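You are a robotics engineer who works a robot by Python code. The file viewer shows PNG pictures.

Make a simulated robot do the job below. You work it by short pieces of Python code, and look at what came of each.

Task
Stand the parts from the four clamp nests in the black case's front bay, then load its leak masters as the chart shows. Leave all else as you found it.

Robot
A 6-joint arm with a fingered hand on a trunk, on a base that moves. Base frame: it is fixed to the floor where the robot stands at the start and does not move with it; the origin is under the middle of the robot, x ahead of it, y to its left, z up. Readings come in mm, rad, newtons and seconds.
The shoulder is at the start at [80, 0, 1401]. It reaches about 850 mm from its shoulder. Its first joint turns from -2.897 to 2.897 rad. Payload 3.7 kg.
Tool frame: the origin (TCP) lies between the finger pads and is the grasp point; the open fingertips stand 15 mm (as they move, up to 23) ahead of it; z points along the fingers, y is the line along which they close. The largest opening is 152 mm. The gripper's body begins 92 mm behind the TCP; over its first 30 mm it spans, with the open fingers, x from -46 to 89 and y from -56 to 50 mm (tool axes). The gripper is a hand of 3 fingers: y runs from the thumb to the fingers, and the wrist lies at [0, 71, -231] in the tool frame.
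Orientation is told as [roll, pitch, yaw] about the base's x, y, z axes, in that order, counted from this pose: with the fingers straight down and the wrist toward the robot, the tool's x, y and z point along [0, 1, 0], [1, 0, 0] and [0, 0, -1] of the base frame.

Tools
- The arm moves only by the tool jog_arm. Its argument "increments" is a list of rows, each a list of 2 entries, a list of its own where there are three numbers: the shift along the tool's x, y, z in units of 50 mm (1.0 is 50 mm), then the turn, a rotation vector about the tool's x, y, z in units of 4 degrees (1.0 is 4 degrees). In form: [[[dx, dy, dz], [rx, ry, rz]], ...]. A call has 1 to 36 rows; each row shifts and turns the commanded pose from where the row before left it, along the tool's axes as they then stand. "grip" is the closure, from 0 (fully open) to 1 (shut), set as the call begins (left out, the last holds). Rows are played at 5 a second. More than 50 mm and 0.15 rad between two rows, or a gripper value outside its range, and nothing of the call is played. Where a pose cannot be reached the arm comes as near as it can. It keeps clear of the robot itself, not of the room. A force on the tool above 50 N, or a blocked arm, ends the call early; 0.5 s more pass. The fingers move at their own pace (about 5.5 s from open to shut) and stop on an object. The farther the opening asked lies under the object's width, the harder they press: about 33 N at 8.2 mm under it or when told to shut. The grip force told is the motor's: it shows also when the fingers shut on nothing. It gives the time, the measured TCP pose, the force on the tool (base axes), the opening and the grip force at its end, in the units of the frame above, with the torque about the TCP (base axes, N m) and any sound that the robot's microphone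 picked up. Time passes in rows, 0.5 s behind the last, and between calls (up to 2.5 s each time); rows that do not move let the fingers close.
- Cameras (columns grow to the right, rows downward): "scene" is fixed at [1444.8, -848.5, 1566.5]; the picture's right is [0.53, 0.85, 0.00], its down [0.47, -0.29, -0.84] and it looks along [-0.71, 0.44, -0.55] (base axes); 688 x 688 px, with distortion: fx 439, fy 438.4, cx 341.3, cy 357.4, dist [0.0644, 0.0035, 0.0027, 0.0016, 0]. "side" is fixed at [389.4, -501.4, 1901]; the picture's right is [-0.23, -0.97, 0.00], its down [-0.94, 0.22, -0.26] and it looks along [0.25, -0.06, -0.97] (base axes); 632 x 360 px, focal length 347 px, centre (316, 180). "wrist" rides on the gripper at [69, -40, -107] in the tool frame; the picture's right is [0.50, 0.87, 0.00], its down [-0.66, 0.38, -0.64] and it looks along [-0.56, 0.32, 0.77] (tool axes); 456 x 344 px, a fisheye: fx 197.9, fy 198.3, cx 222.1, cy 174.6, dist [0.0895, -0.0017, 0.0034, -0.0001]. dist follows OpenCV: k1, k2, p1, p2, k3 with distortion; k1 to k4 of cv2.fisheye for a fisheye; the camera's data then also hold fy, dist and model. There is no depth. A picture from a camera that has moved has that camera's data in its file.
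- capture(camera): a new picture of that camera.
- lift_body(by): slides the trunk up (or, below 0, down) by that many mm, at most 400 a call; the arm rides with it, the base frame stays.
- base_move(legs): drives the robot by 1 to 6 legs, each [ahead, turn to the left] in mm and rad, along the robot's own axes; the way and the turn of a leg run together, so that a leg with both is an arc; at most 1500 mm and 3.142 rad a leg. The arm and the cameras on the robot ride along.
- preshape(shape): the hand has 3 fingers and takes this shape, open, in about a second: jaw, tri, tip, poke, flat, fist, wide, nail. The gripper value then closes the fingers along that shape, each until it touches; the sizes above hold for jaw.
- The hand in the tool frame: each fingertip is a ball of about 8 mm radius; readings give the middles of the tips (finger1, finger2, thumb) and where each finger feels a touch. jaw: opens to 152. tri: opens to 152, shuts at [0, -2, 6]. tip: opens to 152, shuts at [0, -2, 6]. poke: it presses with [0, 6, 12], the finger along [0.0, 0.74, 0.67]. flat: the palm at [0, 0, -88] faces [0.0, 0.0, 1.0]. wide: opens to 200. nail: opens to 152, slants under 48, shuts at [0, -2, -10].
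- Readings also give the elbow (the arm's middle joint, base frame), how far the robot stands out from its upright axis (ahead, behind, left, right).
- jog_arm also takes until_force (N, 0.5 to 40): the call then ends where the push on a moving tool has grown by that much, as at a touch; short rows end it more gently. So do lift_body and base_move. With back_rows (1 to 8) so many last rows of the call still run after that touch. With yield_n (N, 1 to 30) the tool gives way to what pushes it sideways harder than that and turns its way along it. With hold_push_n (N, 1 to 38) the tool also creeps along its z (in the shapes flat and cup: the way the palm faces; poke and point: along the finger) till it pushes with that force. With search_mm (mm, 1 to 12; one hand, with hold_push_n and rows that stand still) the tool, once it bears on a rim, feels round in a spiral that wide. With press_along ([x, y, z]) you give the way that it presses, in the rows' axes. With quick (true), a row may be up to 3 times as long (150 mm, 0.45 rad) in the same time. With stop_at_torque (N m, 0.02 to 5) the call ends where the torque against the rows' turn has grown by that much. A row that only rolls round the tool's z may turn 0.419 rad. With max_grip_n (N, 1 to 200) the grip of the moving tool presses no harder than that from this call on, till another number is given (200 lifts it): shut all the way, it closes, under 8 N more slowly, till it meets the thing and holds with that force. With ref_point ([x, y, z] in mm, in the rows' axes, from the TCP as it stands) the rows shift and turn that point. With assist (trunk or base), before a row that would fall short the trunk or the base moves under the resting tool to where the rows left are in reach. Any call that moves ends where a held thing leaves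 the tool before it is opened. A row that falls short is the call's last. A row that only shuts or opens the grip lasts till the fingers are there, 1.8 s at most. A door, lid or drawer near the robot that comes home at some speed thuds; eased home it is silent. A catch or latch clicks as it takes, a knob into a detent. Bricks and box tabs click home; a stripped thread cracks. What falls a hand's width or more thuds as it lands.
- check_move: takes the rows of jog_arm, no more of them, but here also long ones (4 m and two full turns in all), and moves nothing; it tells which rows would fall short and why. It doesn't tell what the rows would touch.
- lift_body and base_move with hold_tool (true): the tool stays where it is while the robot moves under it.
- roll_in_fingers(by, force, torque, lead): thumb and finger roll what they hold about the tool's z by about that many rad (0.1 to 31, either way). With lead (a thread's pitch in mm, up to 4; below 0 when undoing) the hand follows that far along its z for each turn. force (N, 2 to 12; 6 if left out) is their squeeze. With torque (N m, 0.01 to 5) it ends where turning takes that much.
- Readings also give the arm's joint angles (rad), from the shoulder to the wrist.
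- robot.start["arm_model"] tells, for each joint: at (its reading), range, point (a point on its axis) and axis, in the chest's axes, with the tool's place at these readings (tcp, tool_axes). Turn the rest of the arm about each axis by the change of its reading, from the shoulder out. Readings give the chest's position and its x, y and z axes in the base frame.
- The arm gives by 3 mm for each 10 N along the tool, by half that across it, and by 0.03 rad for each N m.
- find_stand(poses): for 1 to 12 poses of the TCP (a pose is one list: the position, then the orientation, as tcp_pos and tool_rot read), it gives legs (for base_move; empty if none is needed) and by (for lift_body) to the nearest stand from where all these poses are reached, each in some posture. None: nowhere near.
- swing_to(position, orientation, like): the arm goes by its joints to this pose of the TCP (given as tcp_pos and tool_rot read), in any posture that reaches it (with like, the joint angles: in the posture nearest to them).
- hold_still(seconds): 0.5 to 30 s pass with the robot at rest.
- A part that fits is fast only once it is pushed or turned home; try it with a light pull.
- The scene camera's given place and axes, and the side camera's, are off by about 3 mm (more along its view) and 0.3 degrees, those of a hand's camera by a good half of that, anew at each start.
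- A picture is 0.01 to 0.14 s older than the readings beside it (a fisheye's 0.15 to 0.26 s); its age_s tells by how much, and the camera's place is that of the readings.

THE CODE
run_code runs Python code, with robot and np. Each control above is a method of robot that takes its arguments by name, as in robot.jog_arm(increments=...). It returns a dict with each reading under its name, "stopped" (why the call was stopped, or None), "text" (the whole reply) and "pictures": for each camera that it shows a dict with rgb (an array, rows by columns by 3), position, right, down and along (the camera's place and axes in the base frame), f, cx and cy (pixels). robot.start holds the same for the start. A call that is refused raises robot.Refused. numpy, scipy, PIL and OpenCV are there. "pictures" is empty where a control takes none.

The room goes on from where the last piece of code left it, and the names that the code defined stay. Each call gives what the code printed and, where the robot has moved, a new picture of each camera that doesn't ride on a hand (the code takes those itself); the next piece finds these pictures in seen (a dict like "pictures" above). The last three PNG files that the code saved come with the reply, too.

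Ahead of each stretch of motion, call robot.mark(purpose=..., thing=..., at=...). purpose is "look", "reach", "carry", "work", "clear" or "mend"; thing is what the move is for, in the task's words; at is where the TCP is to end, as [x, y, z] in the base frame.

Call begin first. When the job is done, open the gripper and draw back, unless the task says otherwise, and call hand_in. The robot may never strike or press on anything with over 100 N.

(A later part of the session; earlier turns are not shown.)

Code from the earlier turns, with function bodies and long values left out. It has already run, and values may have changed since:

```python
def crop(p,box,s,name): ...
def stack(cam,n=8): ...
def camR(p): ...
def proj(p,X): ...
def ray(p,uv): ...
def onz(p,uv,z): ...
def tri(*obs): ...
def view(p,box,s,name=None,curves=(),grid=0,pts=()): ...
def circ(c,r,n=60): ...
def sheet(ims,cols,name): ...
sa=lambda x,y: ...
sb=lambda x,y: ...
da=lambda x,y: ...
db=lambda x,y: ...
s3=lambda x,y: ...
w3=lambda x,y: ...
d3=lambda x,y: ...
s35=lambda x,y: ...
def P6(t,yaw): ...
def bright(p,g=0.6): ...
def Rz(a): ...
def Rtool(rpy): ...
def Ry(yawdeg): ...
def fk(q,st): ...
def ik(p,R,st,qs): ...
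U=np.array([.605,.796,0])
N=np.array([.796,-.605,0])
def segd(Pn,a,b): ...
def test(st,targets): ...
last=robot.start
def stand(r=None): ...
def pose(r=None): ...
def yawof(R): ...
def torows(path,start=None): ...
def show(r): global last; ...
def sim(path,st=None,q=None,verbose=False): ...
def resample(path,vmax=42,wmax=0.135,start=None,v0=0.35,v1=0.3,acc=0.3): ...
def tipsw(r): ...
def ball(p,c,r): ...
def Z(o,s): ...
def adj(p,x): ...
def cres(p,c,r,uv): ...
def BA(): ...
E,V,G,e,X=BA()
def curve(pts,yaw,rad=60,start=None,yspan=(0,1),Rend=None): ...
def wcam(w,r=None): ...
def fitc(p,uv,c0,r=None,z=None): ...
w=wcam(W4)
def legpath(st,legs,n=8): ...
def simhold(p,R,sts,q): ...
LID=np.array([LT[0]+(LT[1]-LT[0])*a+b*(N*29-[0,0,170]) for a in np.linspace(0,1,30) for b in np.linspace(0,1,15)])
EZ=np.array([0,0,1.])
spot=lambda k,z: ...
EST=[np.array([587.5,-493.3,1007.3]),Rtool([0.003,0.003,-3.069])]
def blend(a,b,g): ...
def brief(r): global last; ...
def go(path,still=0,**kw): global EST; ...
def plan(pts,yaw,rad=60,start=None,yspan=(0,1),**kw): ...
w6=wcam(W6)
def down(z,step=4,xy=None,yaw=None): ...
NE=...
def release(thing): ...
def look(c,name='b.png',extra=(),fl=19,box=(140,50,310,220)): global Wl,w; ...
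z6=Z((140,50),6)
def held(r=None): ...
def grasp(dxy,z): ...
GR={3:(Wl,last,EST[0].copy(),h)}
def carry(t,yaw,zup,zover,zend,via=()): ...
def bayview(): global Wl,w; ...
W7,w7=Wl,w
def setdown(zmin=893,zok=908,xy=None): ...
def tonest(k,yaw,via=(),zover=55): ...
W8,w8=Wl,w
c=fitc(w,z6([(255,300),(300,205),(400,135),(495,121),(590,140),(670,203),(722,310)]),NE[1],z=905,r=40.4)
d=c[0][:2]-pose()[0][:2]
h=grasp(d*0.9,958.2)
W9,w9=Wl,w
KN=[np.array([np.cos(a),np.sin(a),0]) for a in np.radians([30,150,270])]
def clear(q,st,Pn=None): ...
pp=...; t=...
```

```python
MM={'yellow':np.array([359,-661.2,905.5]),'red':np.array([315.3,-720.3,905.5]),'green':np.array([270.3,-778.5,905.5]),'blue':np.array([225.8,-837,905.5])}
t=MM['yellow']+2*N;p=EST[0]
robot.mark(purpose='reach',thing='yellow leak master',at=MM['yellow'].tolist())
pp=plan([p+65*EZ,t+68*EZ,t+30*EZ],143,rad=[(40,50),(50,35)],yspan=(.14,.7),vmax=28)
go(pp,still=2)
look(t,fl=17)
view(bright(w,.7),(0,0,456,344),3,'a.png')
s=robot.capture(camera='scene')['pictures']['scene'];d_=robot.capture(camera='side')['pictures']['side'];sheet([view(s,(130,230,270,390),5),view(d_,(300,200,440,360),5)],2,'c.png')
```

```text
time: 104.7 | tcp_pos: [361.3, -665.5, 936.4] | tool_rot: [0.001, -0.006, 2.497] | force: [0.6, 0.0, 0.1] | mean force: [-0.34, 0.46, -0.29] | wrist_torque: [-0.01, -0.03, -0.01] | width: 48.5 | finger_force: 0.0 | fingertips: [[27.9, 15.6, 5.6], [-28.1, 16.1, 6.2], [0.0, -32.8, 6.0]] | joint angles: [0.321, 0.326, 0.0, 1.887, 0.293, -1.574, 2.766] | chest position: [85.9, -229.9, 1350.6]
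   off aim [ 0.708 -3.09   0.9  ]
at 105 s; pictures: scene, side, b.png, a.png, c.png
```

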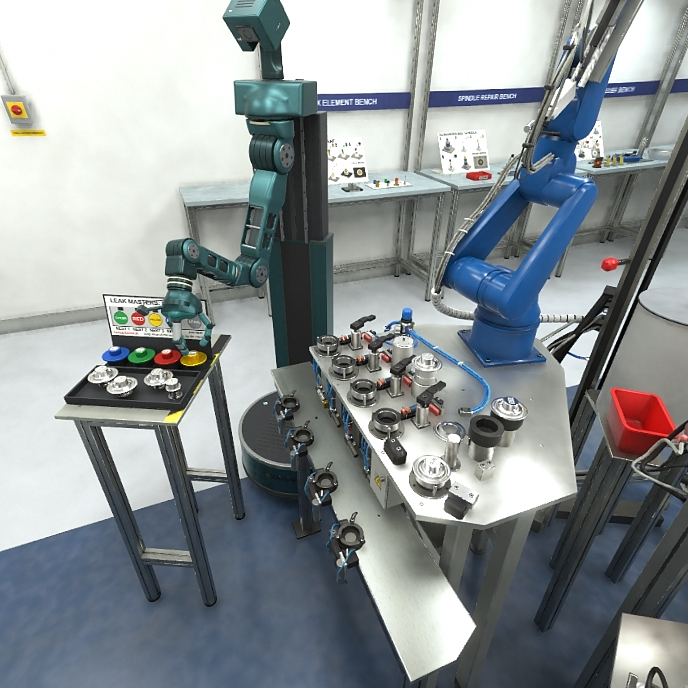

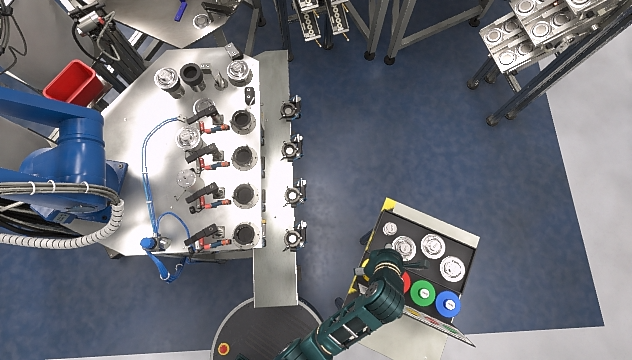

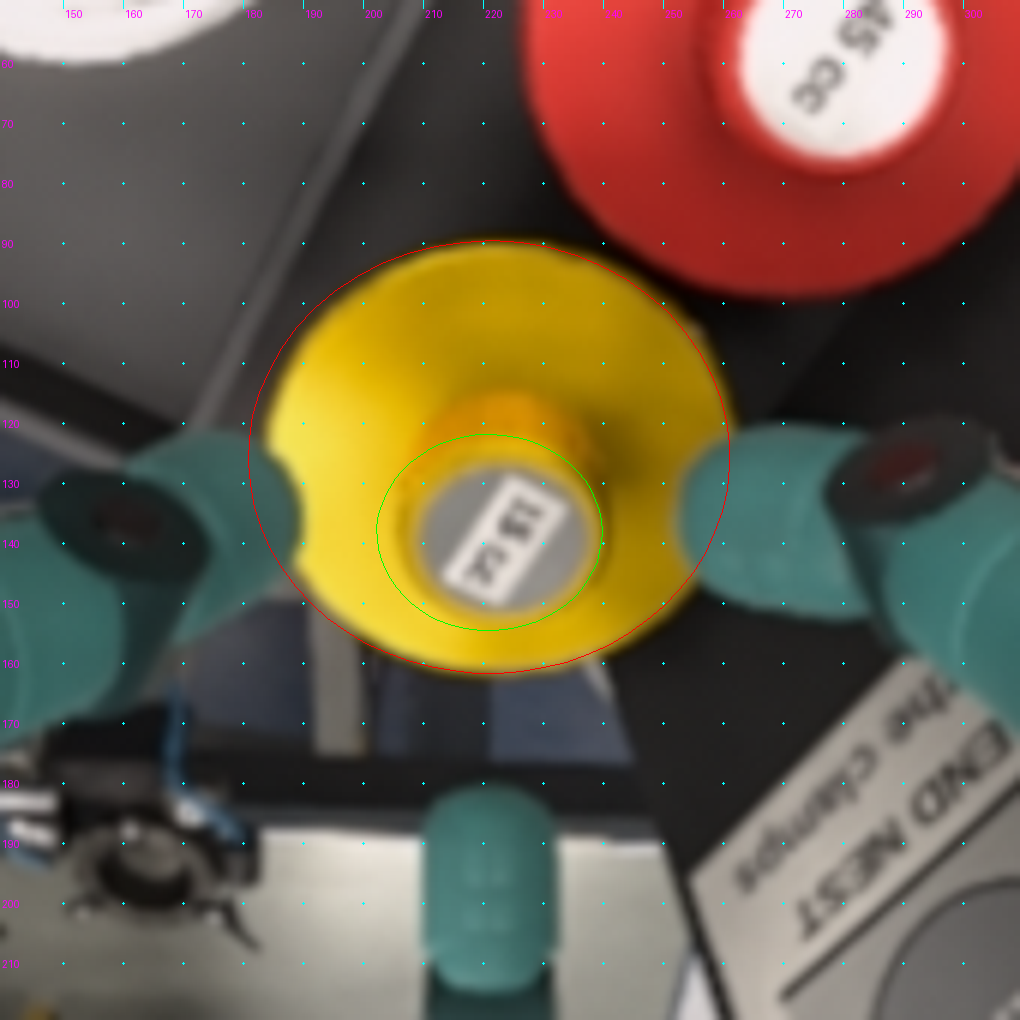

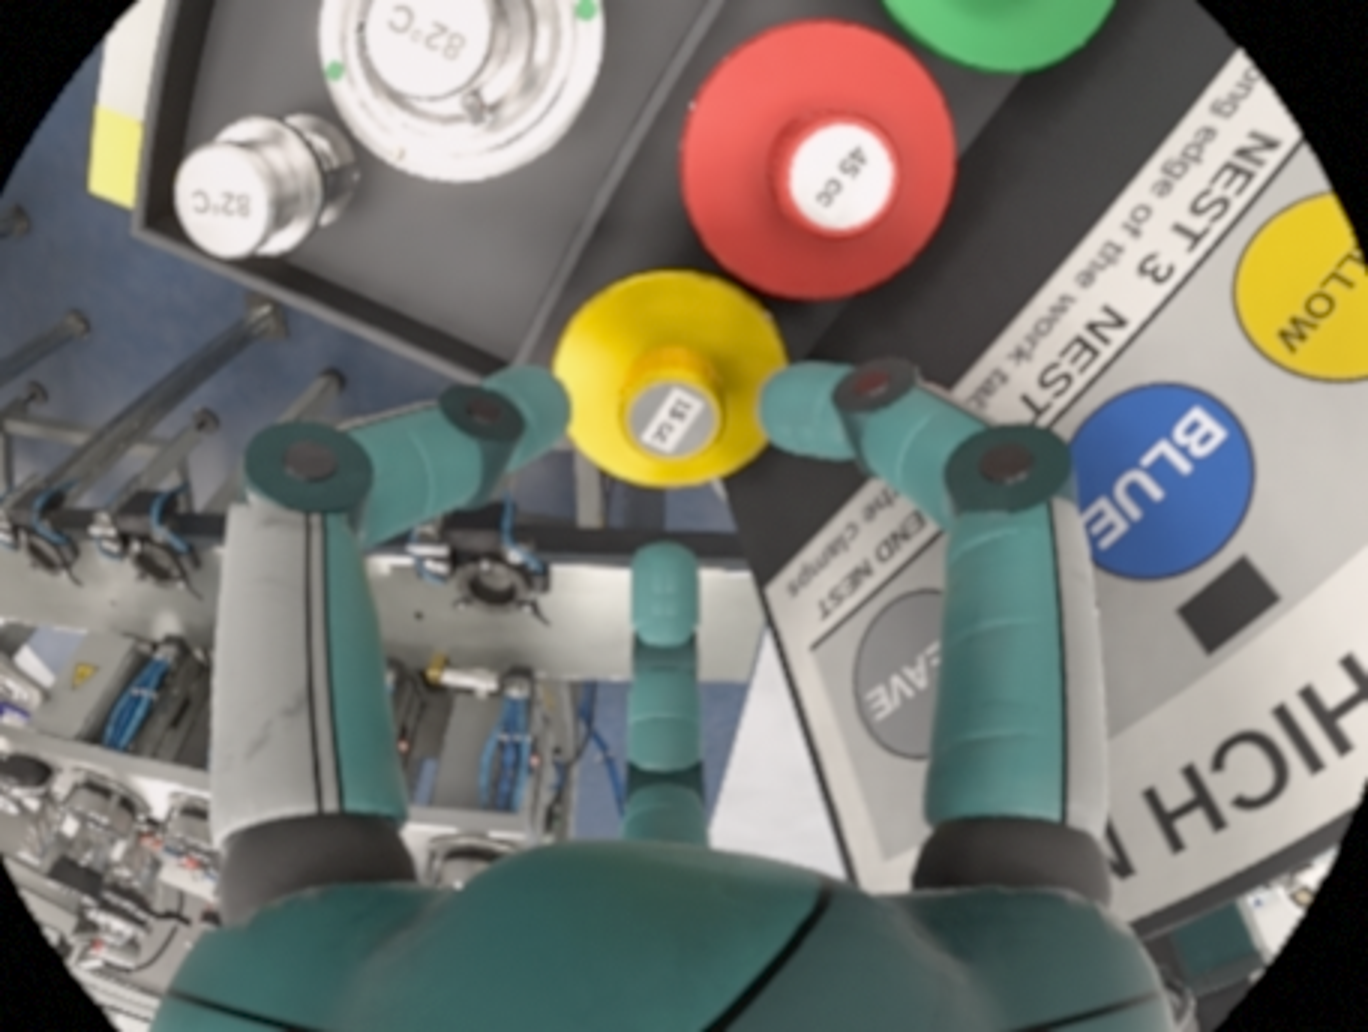

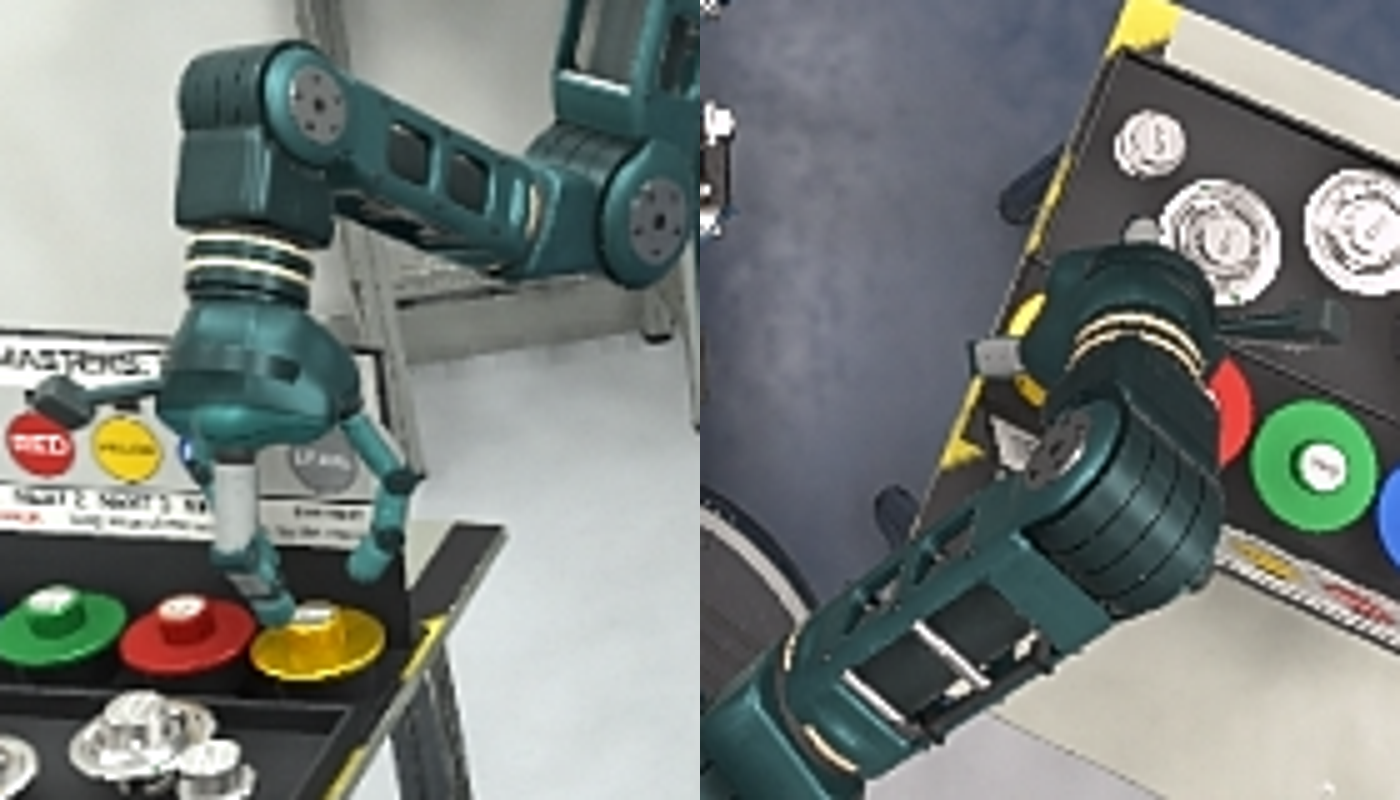

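```python
c1=onz(w,z6([(503,538)])[0],905.5);c2=fitc(w,z6([(266,440),(300,340),(390,262),(500,240),(610,270),(700,340),(738,420),(310,582),(400,655),(500,676),(600,655),(680,592)]),MM['yellow'],z=887.5);print(c1,c2)
print('red',onz(w,w3(842,177),905.5),fitc(w,[w3(*q) for q in [(682,165),(725,60),(820,18),(920,70),(958,165),(915,258),(812,299),(715,255)]],MM['red'],z=887.5))
d=(c1[:2]+c2[0][:2])/2-pose()[0][:2];print(d);assert np.linalg.norm(d)<5
def graspm(d,z=905.3):
    t=np.r_[EST[0][:2]+d,z]
    go(plan([t],143,vmax=10),until_force=6)
    if last['stopped']: return None
    go([],still=1,grip=1.0,max_grip_n=20);return held()
h=graspm(d)
look(MM['yellow'],fl=17)
```

```text
[ 359.529 -665.201  905.5  ] (array([ 359.69, -664.86,  887.5 ]), np.float64(34.99), np.float64(0.54))
red [ 315.103 -723.07   905.5  ] (array([ 315.06, -722.71,  887.5 ]), np.float64(34.92), np.float64(0.68))
[-1.691  0.469]
time: 106.5 | tcp_pos: [360.4, -662.8, 905.5] | tool_rot: [0.001, -0.006, 2.497] | force: [-0.6, -0.2, 0.3] | wrist_torque: [0.01, -0.01, -0.03] | width: 48.5 | finger_force: 0.1 | fingertips: [[27.9, 15.6, 5.6], [-28.1, 16.1, 6.2], [0.0, -32.8, 6.0]] | joint angles: [0.319, 0.281, 0.0, 1.826, 0.295, -1.473, 2.737] | chest position: [85.8, -229.9, 1350.6]
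   off aim [1.251 0.222 0.2  ]
time: 108.0 | tcp_pos: [361.4, -661.9, 904.0] | tool_rot: [0.001, -0.006, 2.499] | force: [0.0, -0.5, 0.3] | mean force: [-0.01, 0.0, 0.0] | wrist_torque: [-0.05, -0.03, 0.01] | width: 23.9 | finger_force: 14.5 | fingertips: [[18.1, 9.5, 6.0], [-16.2, 9.5, 5.6], [0.2, -18.5, 6.8]] | touch: [[13.3, 7.4, 6.2], [-12.9, 6.7, 6.3], [0.3, -13.1, 6.3]] | joint angles: [0.319, 0.281, 0.0, 1.827, 0.295, -1.473, 2.737] | chest position: [86.0, -230.3, 1350.6]
   off aim [ 1.813  1.044 -1.37 ]
held centre (tool) [ 0.95   0.742 19.257] base [ 360.237 -662.216  904.005]
at 108 s; pictures: scene, side, b.png
```

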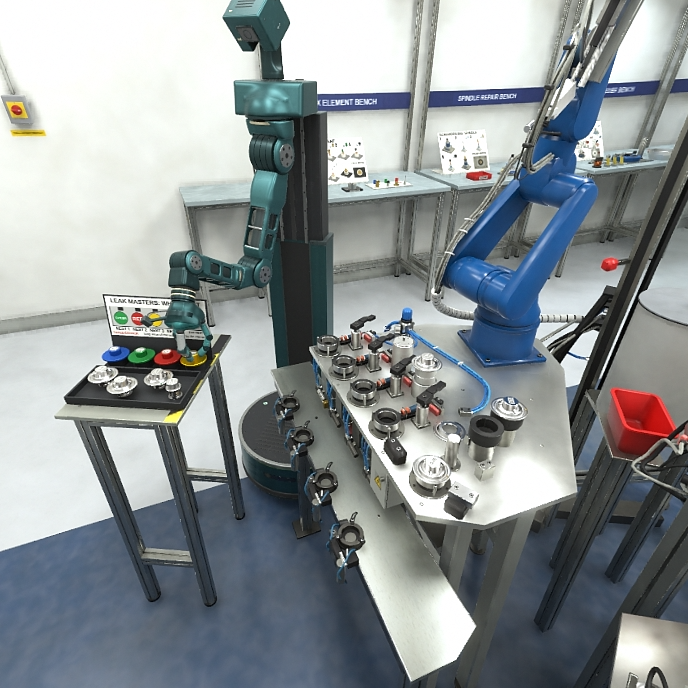

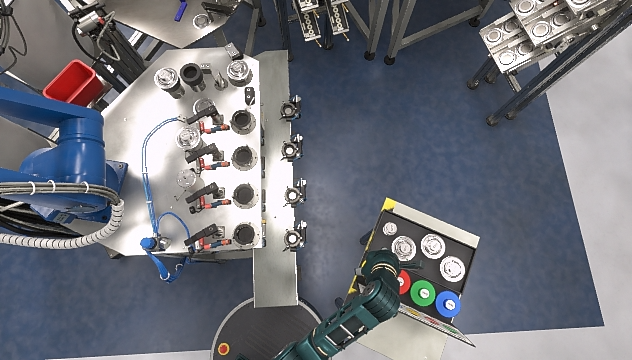

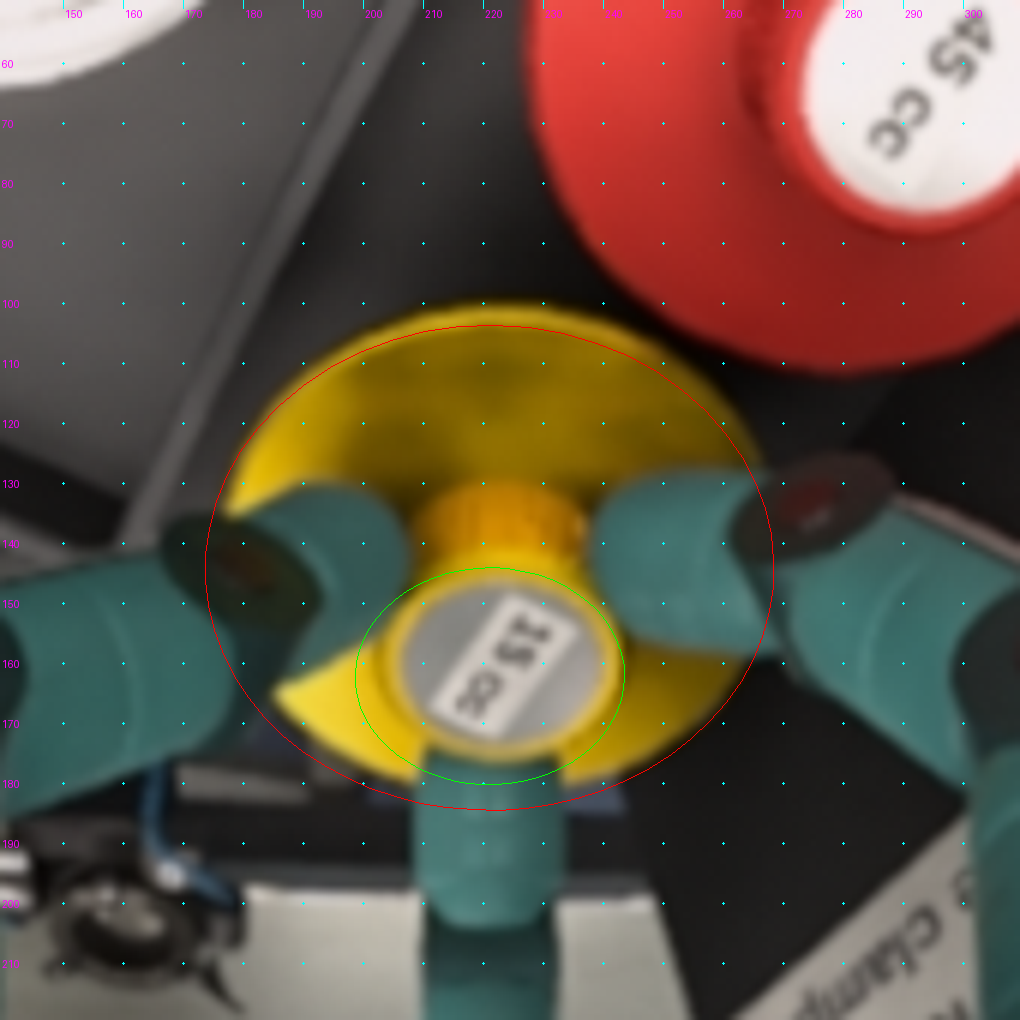

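```python
def simok(path,lim=5):
    st=stand();q=np.array(last['joint angles']);m={};em=0;Q=[]
    for p,R in path:
        q,e=ik(p,R,st,q);em=max(em,e);Q.append(q)
        for k,v in clear(q,st).items(): m[k]=min(m.get(k,1e9),round(v))
    Q=np.array(Q);print(len(path),'err %.1f'%em,m,Q.min(0).round(2),Q.max(0).round(2));return em<.5 and min(m.values())>=lim and len(path)<=34
def nestlook(h):
    global w,Wl
    Wl=stack('wrist',4);w=wcam(Wl);p,R=pose();c=p+R@h
    view(w,(140,50,310,220),6,'b.png',curves=[circ(c-1*EZ,11.5),(circ(c-20*EZ,35),'red'),(circ(np.r_[c[:2],905],40.4),'cyan')],grid=10)
    s=adj(stack('scene',4),E['S']);u=proj(s,c-35*EZ)[0].astype(int);view(s,(u[0]-35,u[1]-40,u[0]+35,u[1]+35),12,'a.png')
t=NE[3]-Ry(195)@h
pp=carry(t,195,1015,1018,988)
if simok(pp):
    robot.mark(purpose='carry',thing='yellow leak master to nest 3',at=NE[3].tolist())
    go(pp,still=2);h=held();nestlook(h)
```

```text
19 err 0.0 {'up': 114, 'fore': 29, 'fl': 19, 'palm': 13, 'cam': 86, 'kn': 13} [-0.62  0.29  0.    0.86  0.26 -1.83  2.69] [ 0.32  0.97  0.    2.04  0.32 -1.19  2.89]
time: 112.4 | tcp_pos: [763.9, -363.7, 986.9] | tool_rot: [-0.003, 0.005, -2.879] | force: [0.2, -0.2, -1.2] | mean force: [0.57, -0.01, -1.87] | wrist_torque: [0.01, 0.0, -0.03] | width: 24.3 | finger_force: 20.3 | fingertips: [[18.1, 9.5, 6.0], [-16.2, 9.5, 5.6], [-0.8, -18.2, 5.1]] | touch: [[12.7, 7.8, 6.0], [-12.3, 6.6, 5.2], [0.0, -12.6, 4.8]] | joint angles: [-0.623, 0.955, 0.0, 0.881, 0.298, -1.197, 2.691] | chest position: [86.0, -230.0, 1350.6]
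   off aim [-1.371  1.49  -1.1  ]
held centre (tool) [ 0.95   0.904 19.184] base [ 763.274 -364.852  986.893]
at 112 s; pictures: scene, side, b.png, a.png
```

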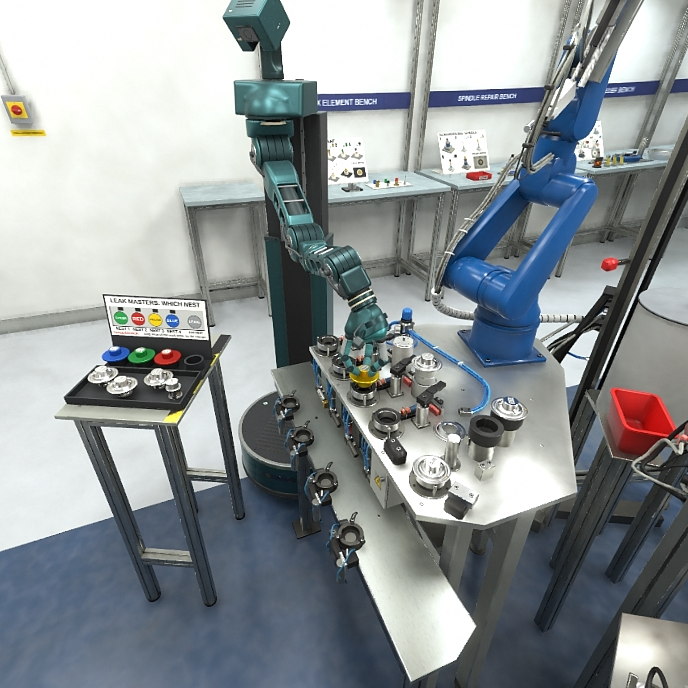

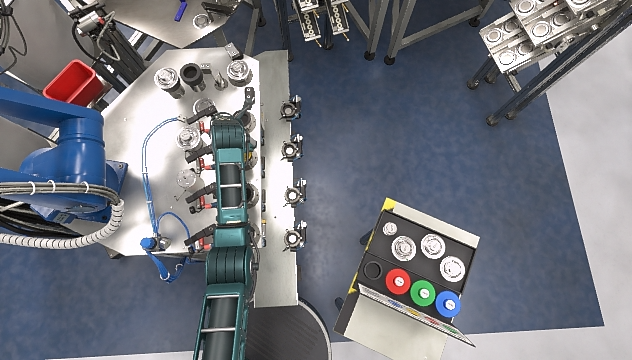

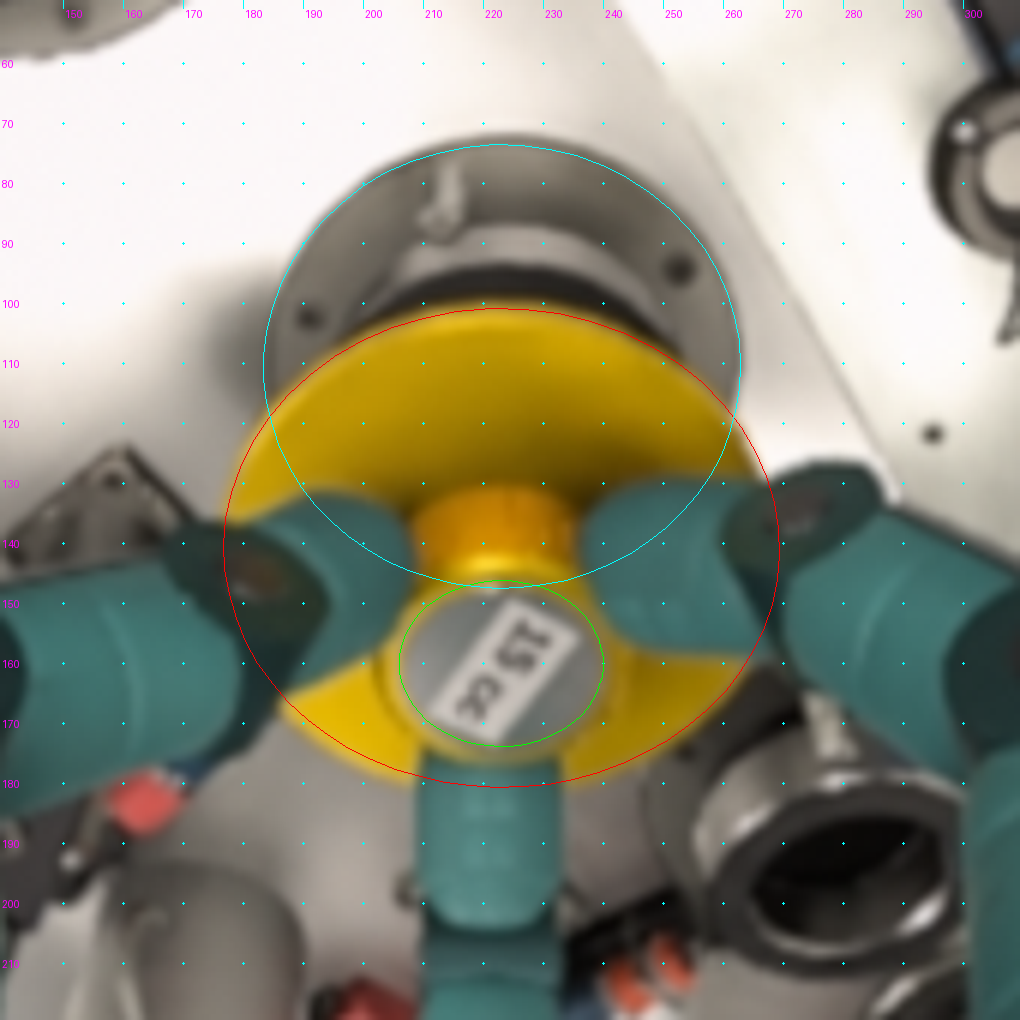

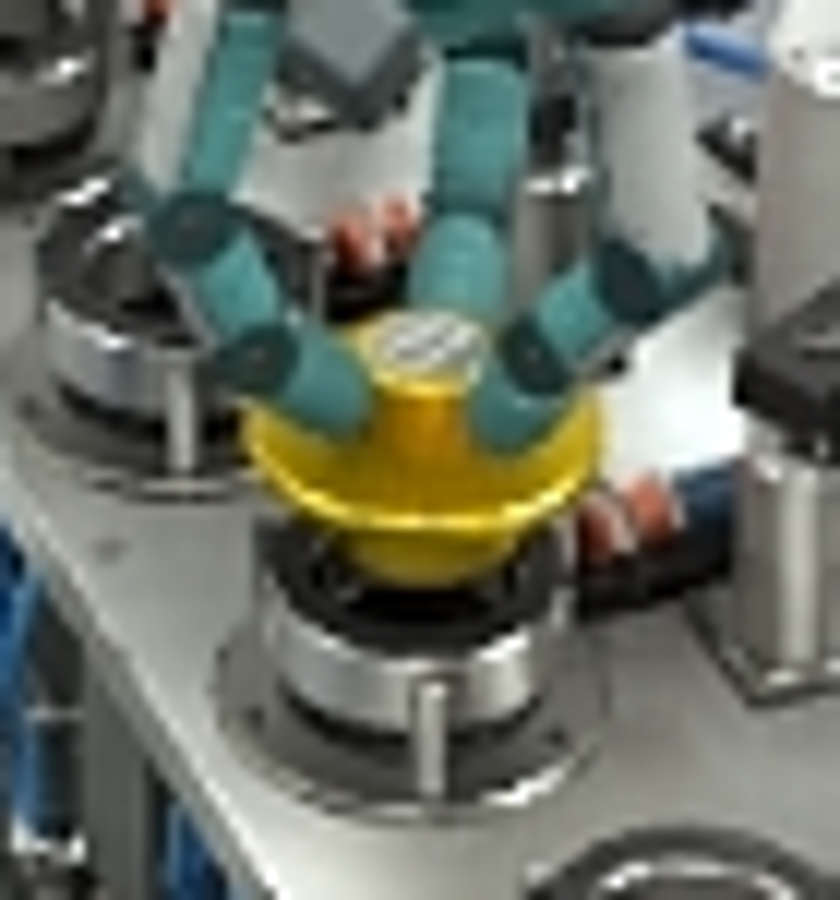

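```python
def insert(d,zmin=949,f=5):
    p,R=EST;R2=Ry(round(yawof(R)));xy=p[:2]+d;zs=np.linspace(p[2],zmin,int(np.ceil((p[2]-zmin)/3.5))+1)[1:]
    path=[(np.r_[p[:2]+np.array(d)*min(1,(i+1)/1.3),z],R2) for i,z in enumerate(zs)]
    go(path,until_force=f)
insert([0.7,-1.3]);h=held();nestlook(h)
```

```text
time: 115.3 | tcp_pos: [765.2, -365.5, 957.8] | tool_rot: [-0.003, 0.005, -2.879] | force: [-3.1, 1.0, 0.8] | wrist_torque: [-0.06, 0.03, -0.01] | width: 24.7 | finger_force: 19.6 | fingertips: [[18.5, 9.9, 5.5], [-16.2, 9.5, 5.6], [-0.8, -18.2, 5.1]] | touch: [[13.1, 8.2, 5.0], [-13.0, 7.1, 6.4], [0.1, -12.8, 4.7]] | joint angles: [-0.62, 0.956, 0.0, 0.763, 0.318, -1.087, 2.649] | chest position: [86.0, -229.3, 1350.1] | stopped in row 12: the force on the tool changed by as much as was asked; the commanded pose now lies on the row's line, as far along as the tool got
held centre (tool) [ 1.249  1.07  19.379] base [ 764.491 -366.984  957.791]
at 115 s; pictures: scene, side, b.png, a.png
```

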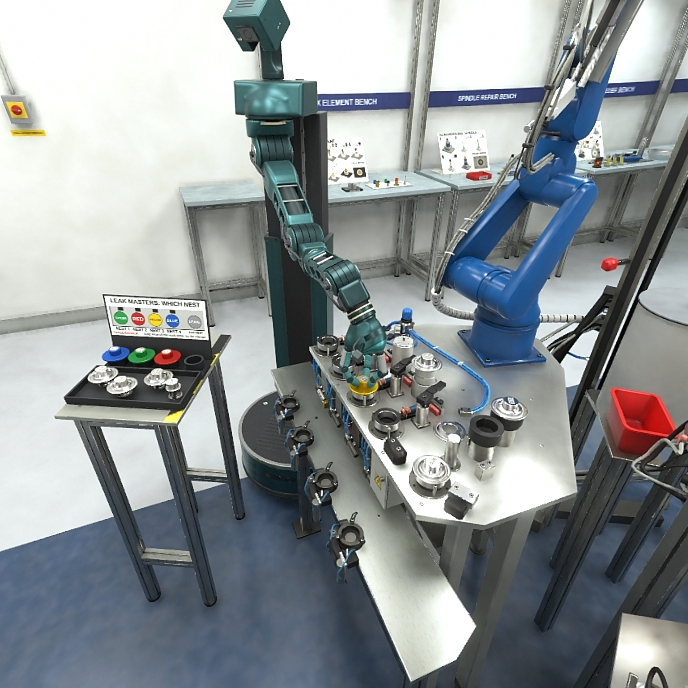

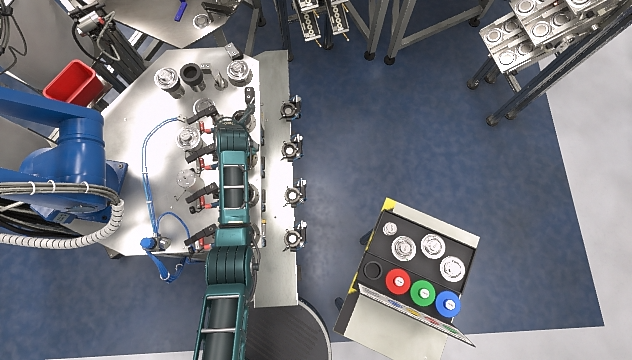

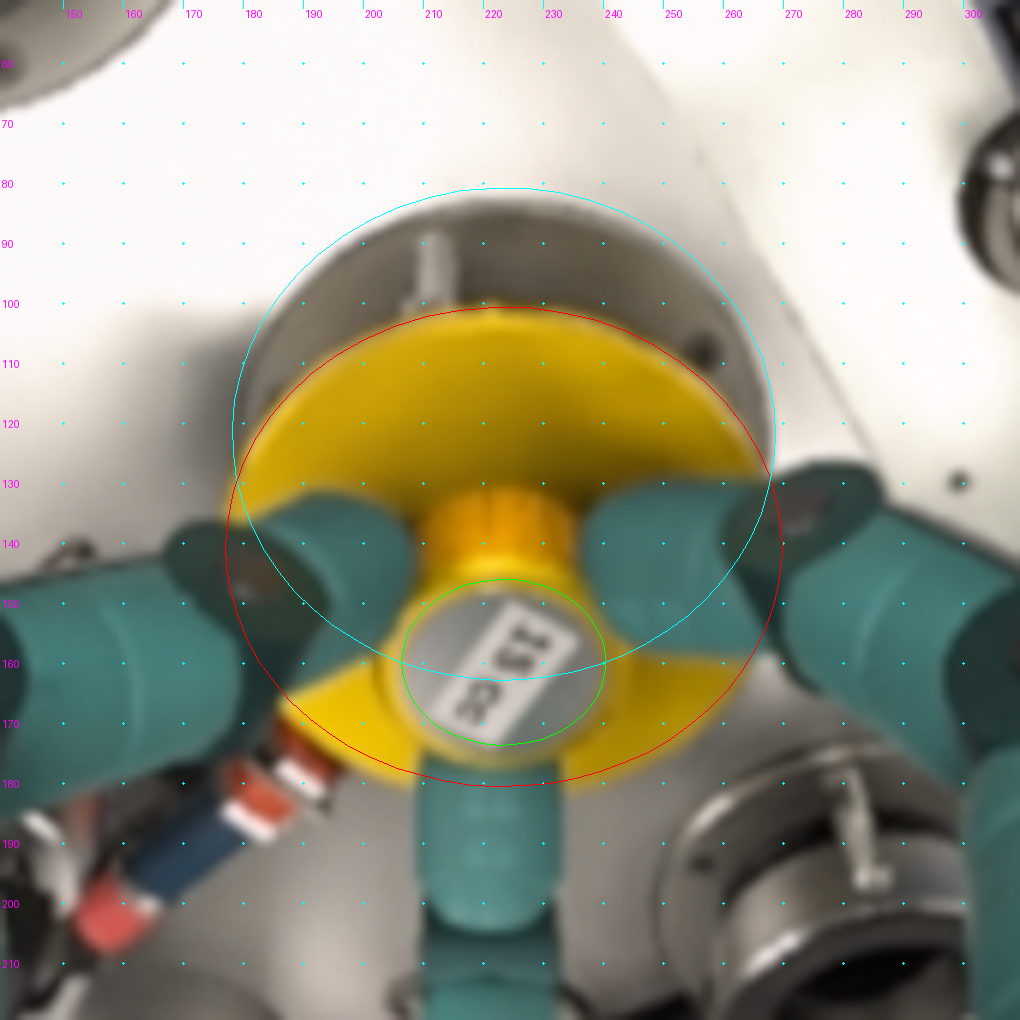

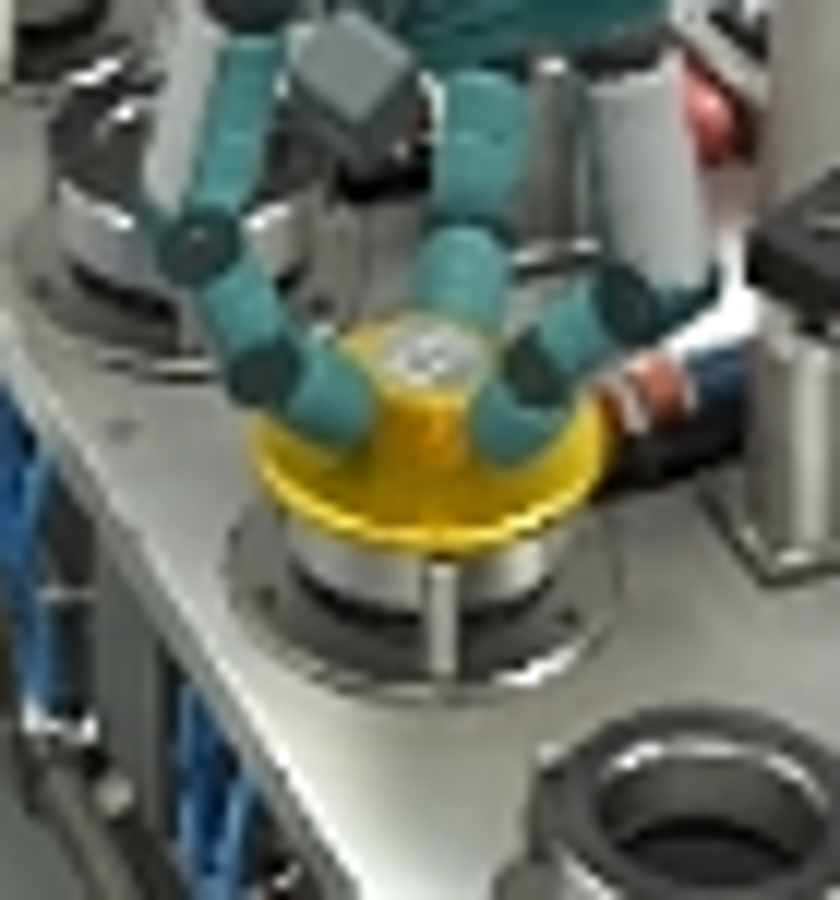

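```python
def tomaster(k):
    t=MM[k]+1.5*N;p=EST[0]
    pp=plan([p+58*EZ,t+60*N+90*U+95*EZ,t+80*EZ,t+28*EZ],143,rad=[(35,90),100,(60,45)],yspan=(.1,.75))
    if simok(pp):
        robot.mark(purpose='reach',thing=k+' leak master',at=MM[k].tolist());go(pp,still=2);look(t,fl=17.5)
release('yellow leak master')
MM['red'][:2]=[315.5,-720.7]
tomaster('red')
```

```text
time: 116.7 | tcp_pos: [765.8, -366.0, 957.6] | tool_rot: [0.003, 0.0, -2.88] | force: [0.2, 1.8, -0.6] | mean force: [-1.32, 0.67, 0.33] | wrist_torque: [0.04, -0.01, 0.0] | width: 50.5 | finger_force: 0.0 | fingertips: [[28.0, 16.3, 5.8], [-28.4, 17.1, 5.6], [0.0, -32.2, 6.0]] | joint angles: [-0.621, 0.963, 0.0, 0.75, 0.309, -1.082, 2.649] | chest position: [86.6, -229.0, 1349.7]
   off aim [ 0.6 -0.5 -0.2]
18 err 0.0 {'up': 96, 'fore': 41, 'fl': 32, 'palm': 17, 'cam': 90, 'kn': 17} [-0.62  0.42  0.    0.84  0.18 -1.69  2.62] [ 0.48  0.96  0.    1.83  0.39 -1.16  2.94]
time: 120.7 | tcp_pos: [314.2, -725.4, 934.1] | tool_rot: [0.002, 0.0, 2.495] | force: [0.3, 0.2, 0.1] | mean force: [0.37, 0.16, -0.44] | wrist_torque: [0.01, 0.0, -0.03] | width: 50.9 | finger_force: 0.1 | fingertips: [[28.0, 16.3, 5.8], [-28.4, 17.1, 5.6], [-0.6, -33.3, 5.8]] | joint angles: [0.489, 0.422, 0.0, 1.71, 0.391, -1.541, 2.615] | chest position: [86.4, -229.2, 1349.7]
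   off aim [-2.494 -3.792  0.6  ]
at 121 s; pictures: scene, side, b.png
```

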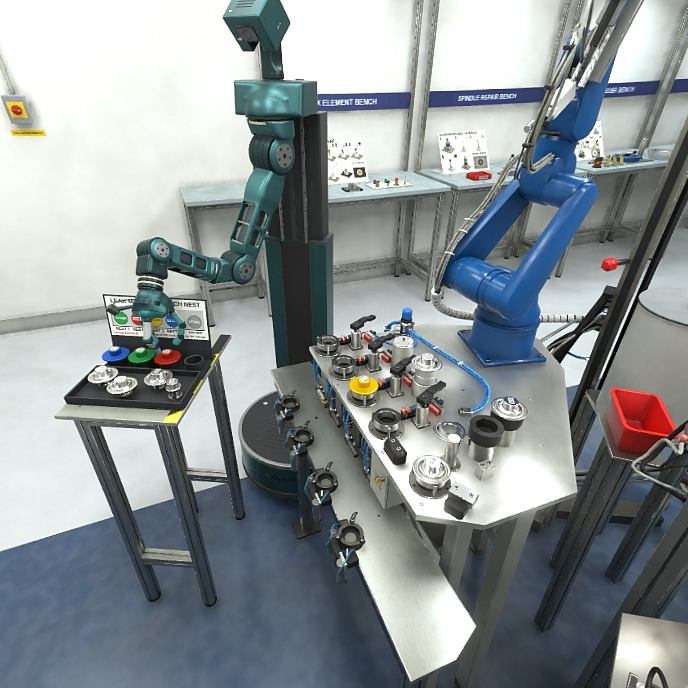

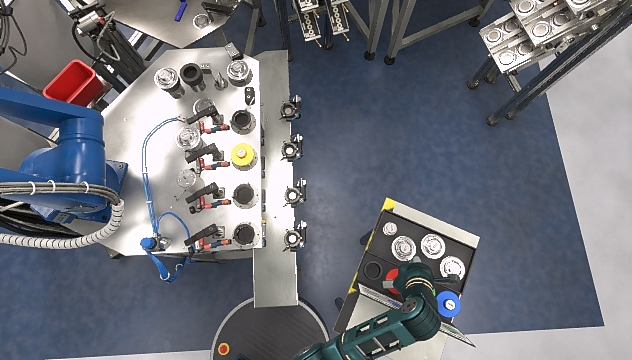

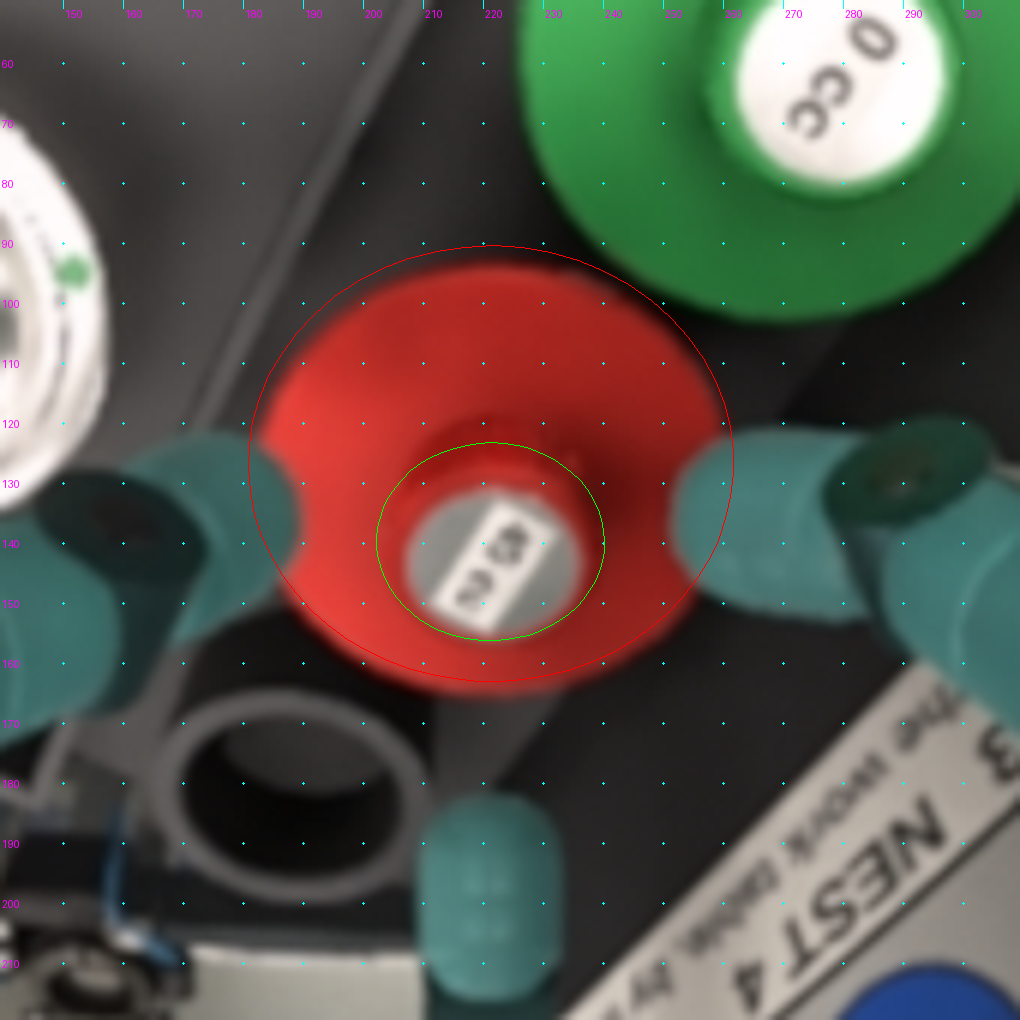

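```python
c1=onz(w,z6([(494,564)])[0],905.5);d=c1[:2]-pose()[0][:2];print(c1,d);assert np.linalg.norm(d)<6
h=graspm(d)
def tonestm(k,n,h,zover=1015):
    t=NE[n]-Ry(195)@h;p,R=EST
    lift=plan([p+28*EZ],143,vmax=14,v1=1)
    pp=lift+plan([np.r_[p[:2],1000],np.r_[(p+70*N+(130+(MM['yellow']-p)@U)*U)[:2],1008],np.r_[t[:2],zover],np.r_[t[:2],987]],195,rad=[(60,70),100,(80,28)],start=lift[-1],yspan=(.25,.92))
    if simok(pp):
        robot.mark(purpose='carry',thing='%s leak master to nest %d'%(k,n),at=NE[n].tolist())
        go(pp,still=2);h=held();nestlook(h)
    return h
if h is not None and last['finger_force']>9 and len(last['touch'])==3: h=tonestm('red',2,h)
```

```text
[ 314.068 -722.754  905.5  ] [-0.132  2.646]
time: 122.3 | tcp_pos: [316.4, -720.9, 905.7] | tool_rot: [0.003, 0.0, 2.495] | force: [0.9, 0.1, 0.0] | wrist_torque: [0.01, 0.0, 0.02] | width: 50.9 | finger_force: 0.0 | fingertips: [[28.0, 16.3, 5.8], [-28.4, 17.1, 5.6], [-0.6, -33.3, 5.8]] | joint angles: [0.482, 0.379, 0.0, 1.67, 0.389, -1.459, 2.587] | chest position: [86.4, -229.2, 1349.7]
   off aim [ 0.711 -0.612  0.4  ]
time: 124.2 | tcp_pos: [316.5, -721.0, 905.5] | tool_rot: [0.002, 0.0, 2.495] | force: [0.7, -0.2, 1.1] | mean force: [0.04, 0.11, 0.11] | wrist_torque: [-0.03, -0.01, -0.02] | width: 22.8 | finger_force: 13.8 | fingertips: [[17.9, 9.6, 5.9], [-16.7, 10.5, 6.3], [-0.1, -19.1, 6.3]] | touch: [[13.4, 7.6, 5.6], [-12.3, 7.9, 6.7], [-0.3, -13.2, 5.8]] | joint angles: [0.482, 0.379, 0.0, 1.67, 0.389, -1.459, 2.587] | chest position: [86.5, -229.4, 1349.7]
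   off aim [ 0.562 -0.497  0.06 ]
held centre (tool) [ 0.354  0.61  19.715] base [ 315.8   -720.916  905.501]
18 err 0.0 {'up': 104, 'fore': 31, 'fl': 19, 'palm': 13, 'cam': 86, 'kn': 12} [-0.61  0.39  0.    1.65  0.24 -1.76  2.59] [ 0.48  0.6   0.    1.92  0.39 -1.48  2.9 ]
time: 128.7 | tcp_pos: [648.6, -347.1, 986.3] | tool_rot: [0.001, 0.005, -2.875] | force: [0.0, -0.3, -1.6] | mean force: [0.06, 0.01, -1.68] | wrist_torque: [0.01, -0.01, -0.02] | width: 23.4 | finger_force: 19.8 | fingertips: [[17.9, 9.6, 5.9], [-15.9, 8.9, 5.9], [0.2, -17.8, 5.6]] | touch: [[12.2, 8.5, 5.5], [-11.5, 7.3, 6.4], [-0.4, -12.4, 6.7]] | joint angles: [-0.614, 0.576, 0.0, 1.658, 0.283, -1.58, 2.793] | chest position: [86.9, -229.0, 1349.7]
   off aim [ 0.103  1.4   -0.7  ]
held centre (tool) [ 1.171  0.99  18.815] base [ 647.954 -348.49   986.296]
at 129 s; pictures: scene, side, b.png, a.png
```

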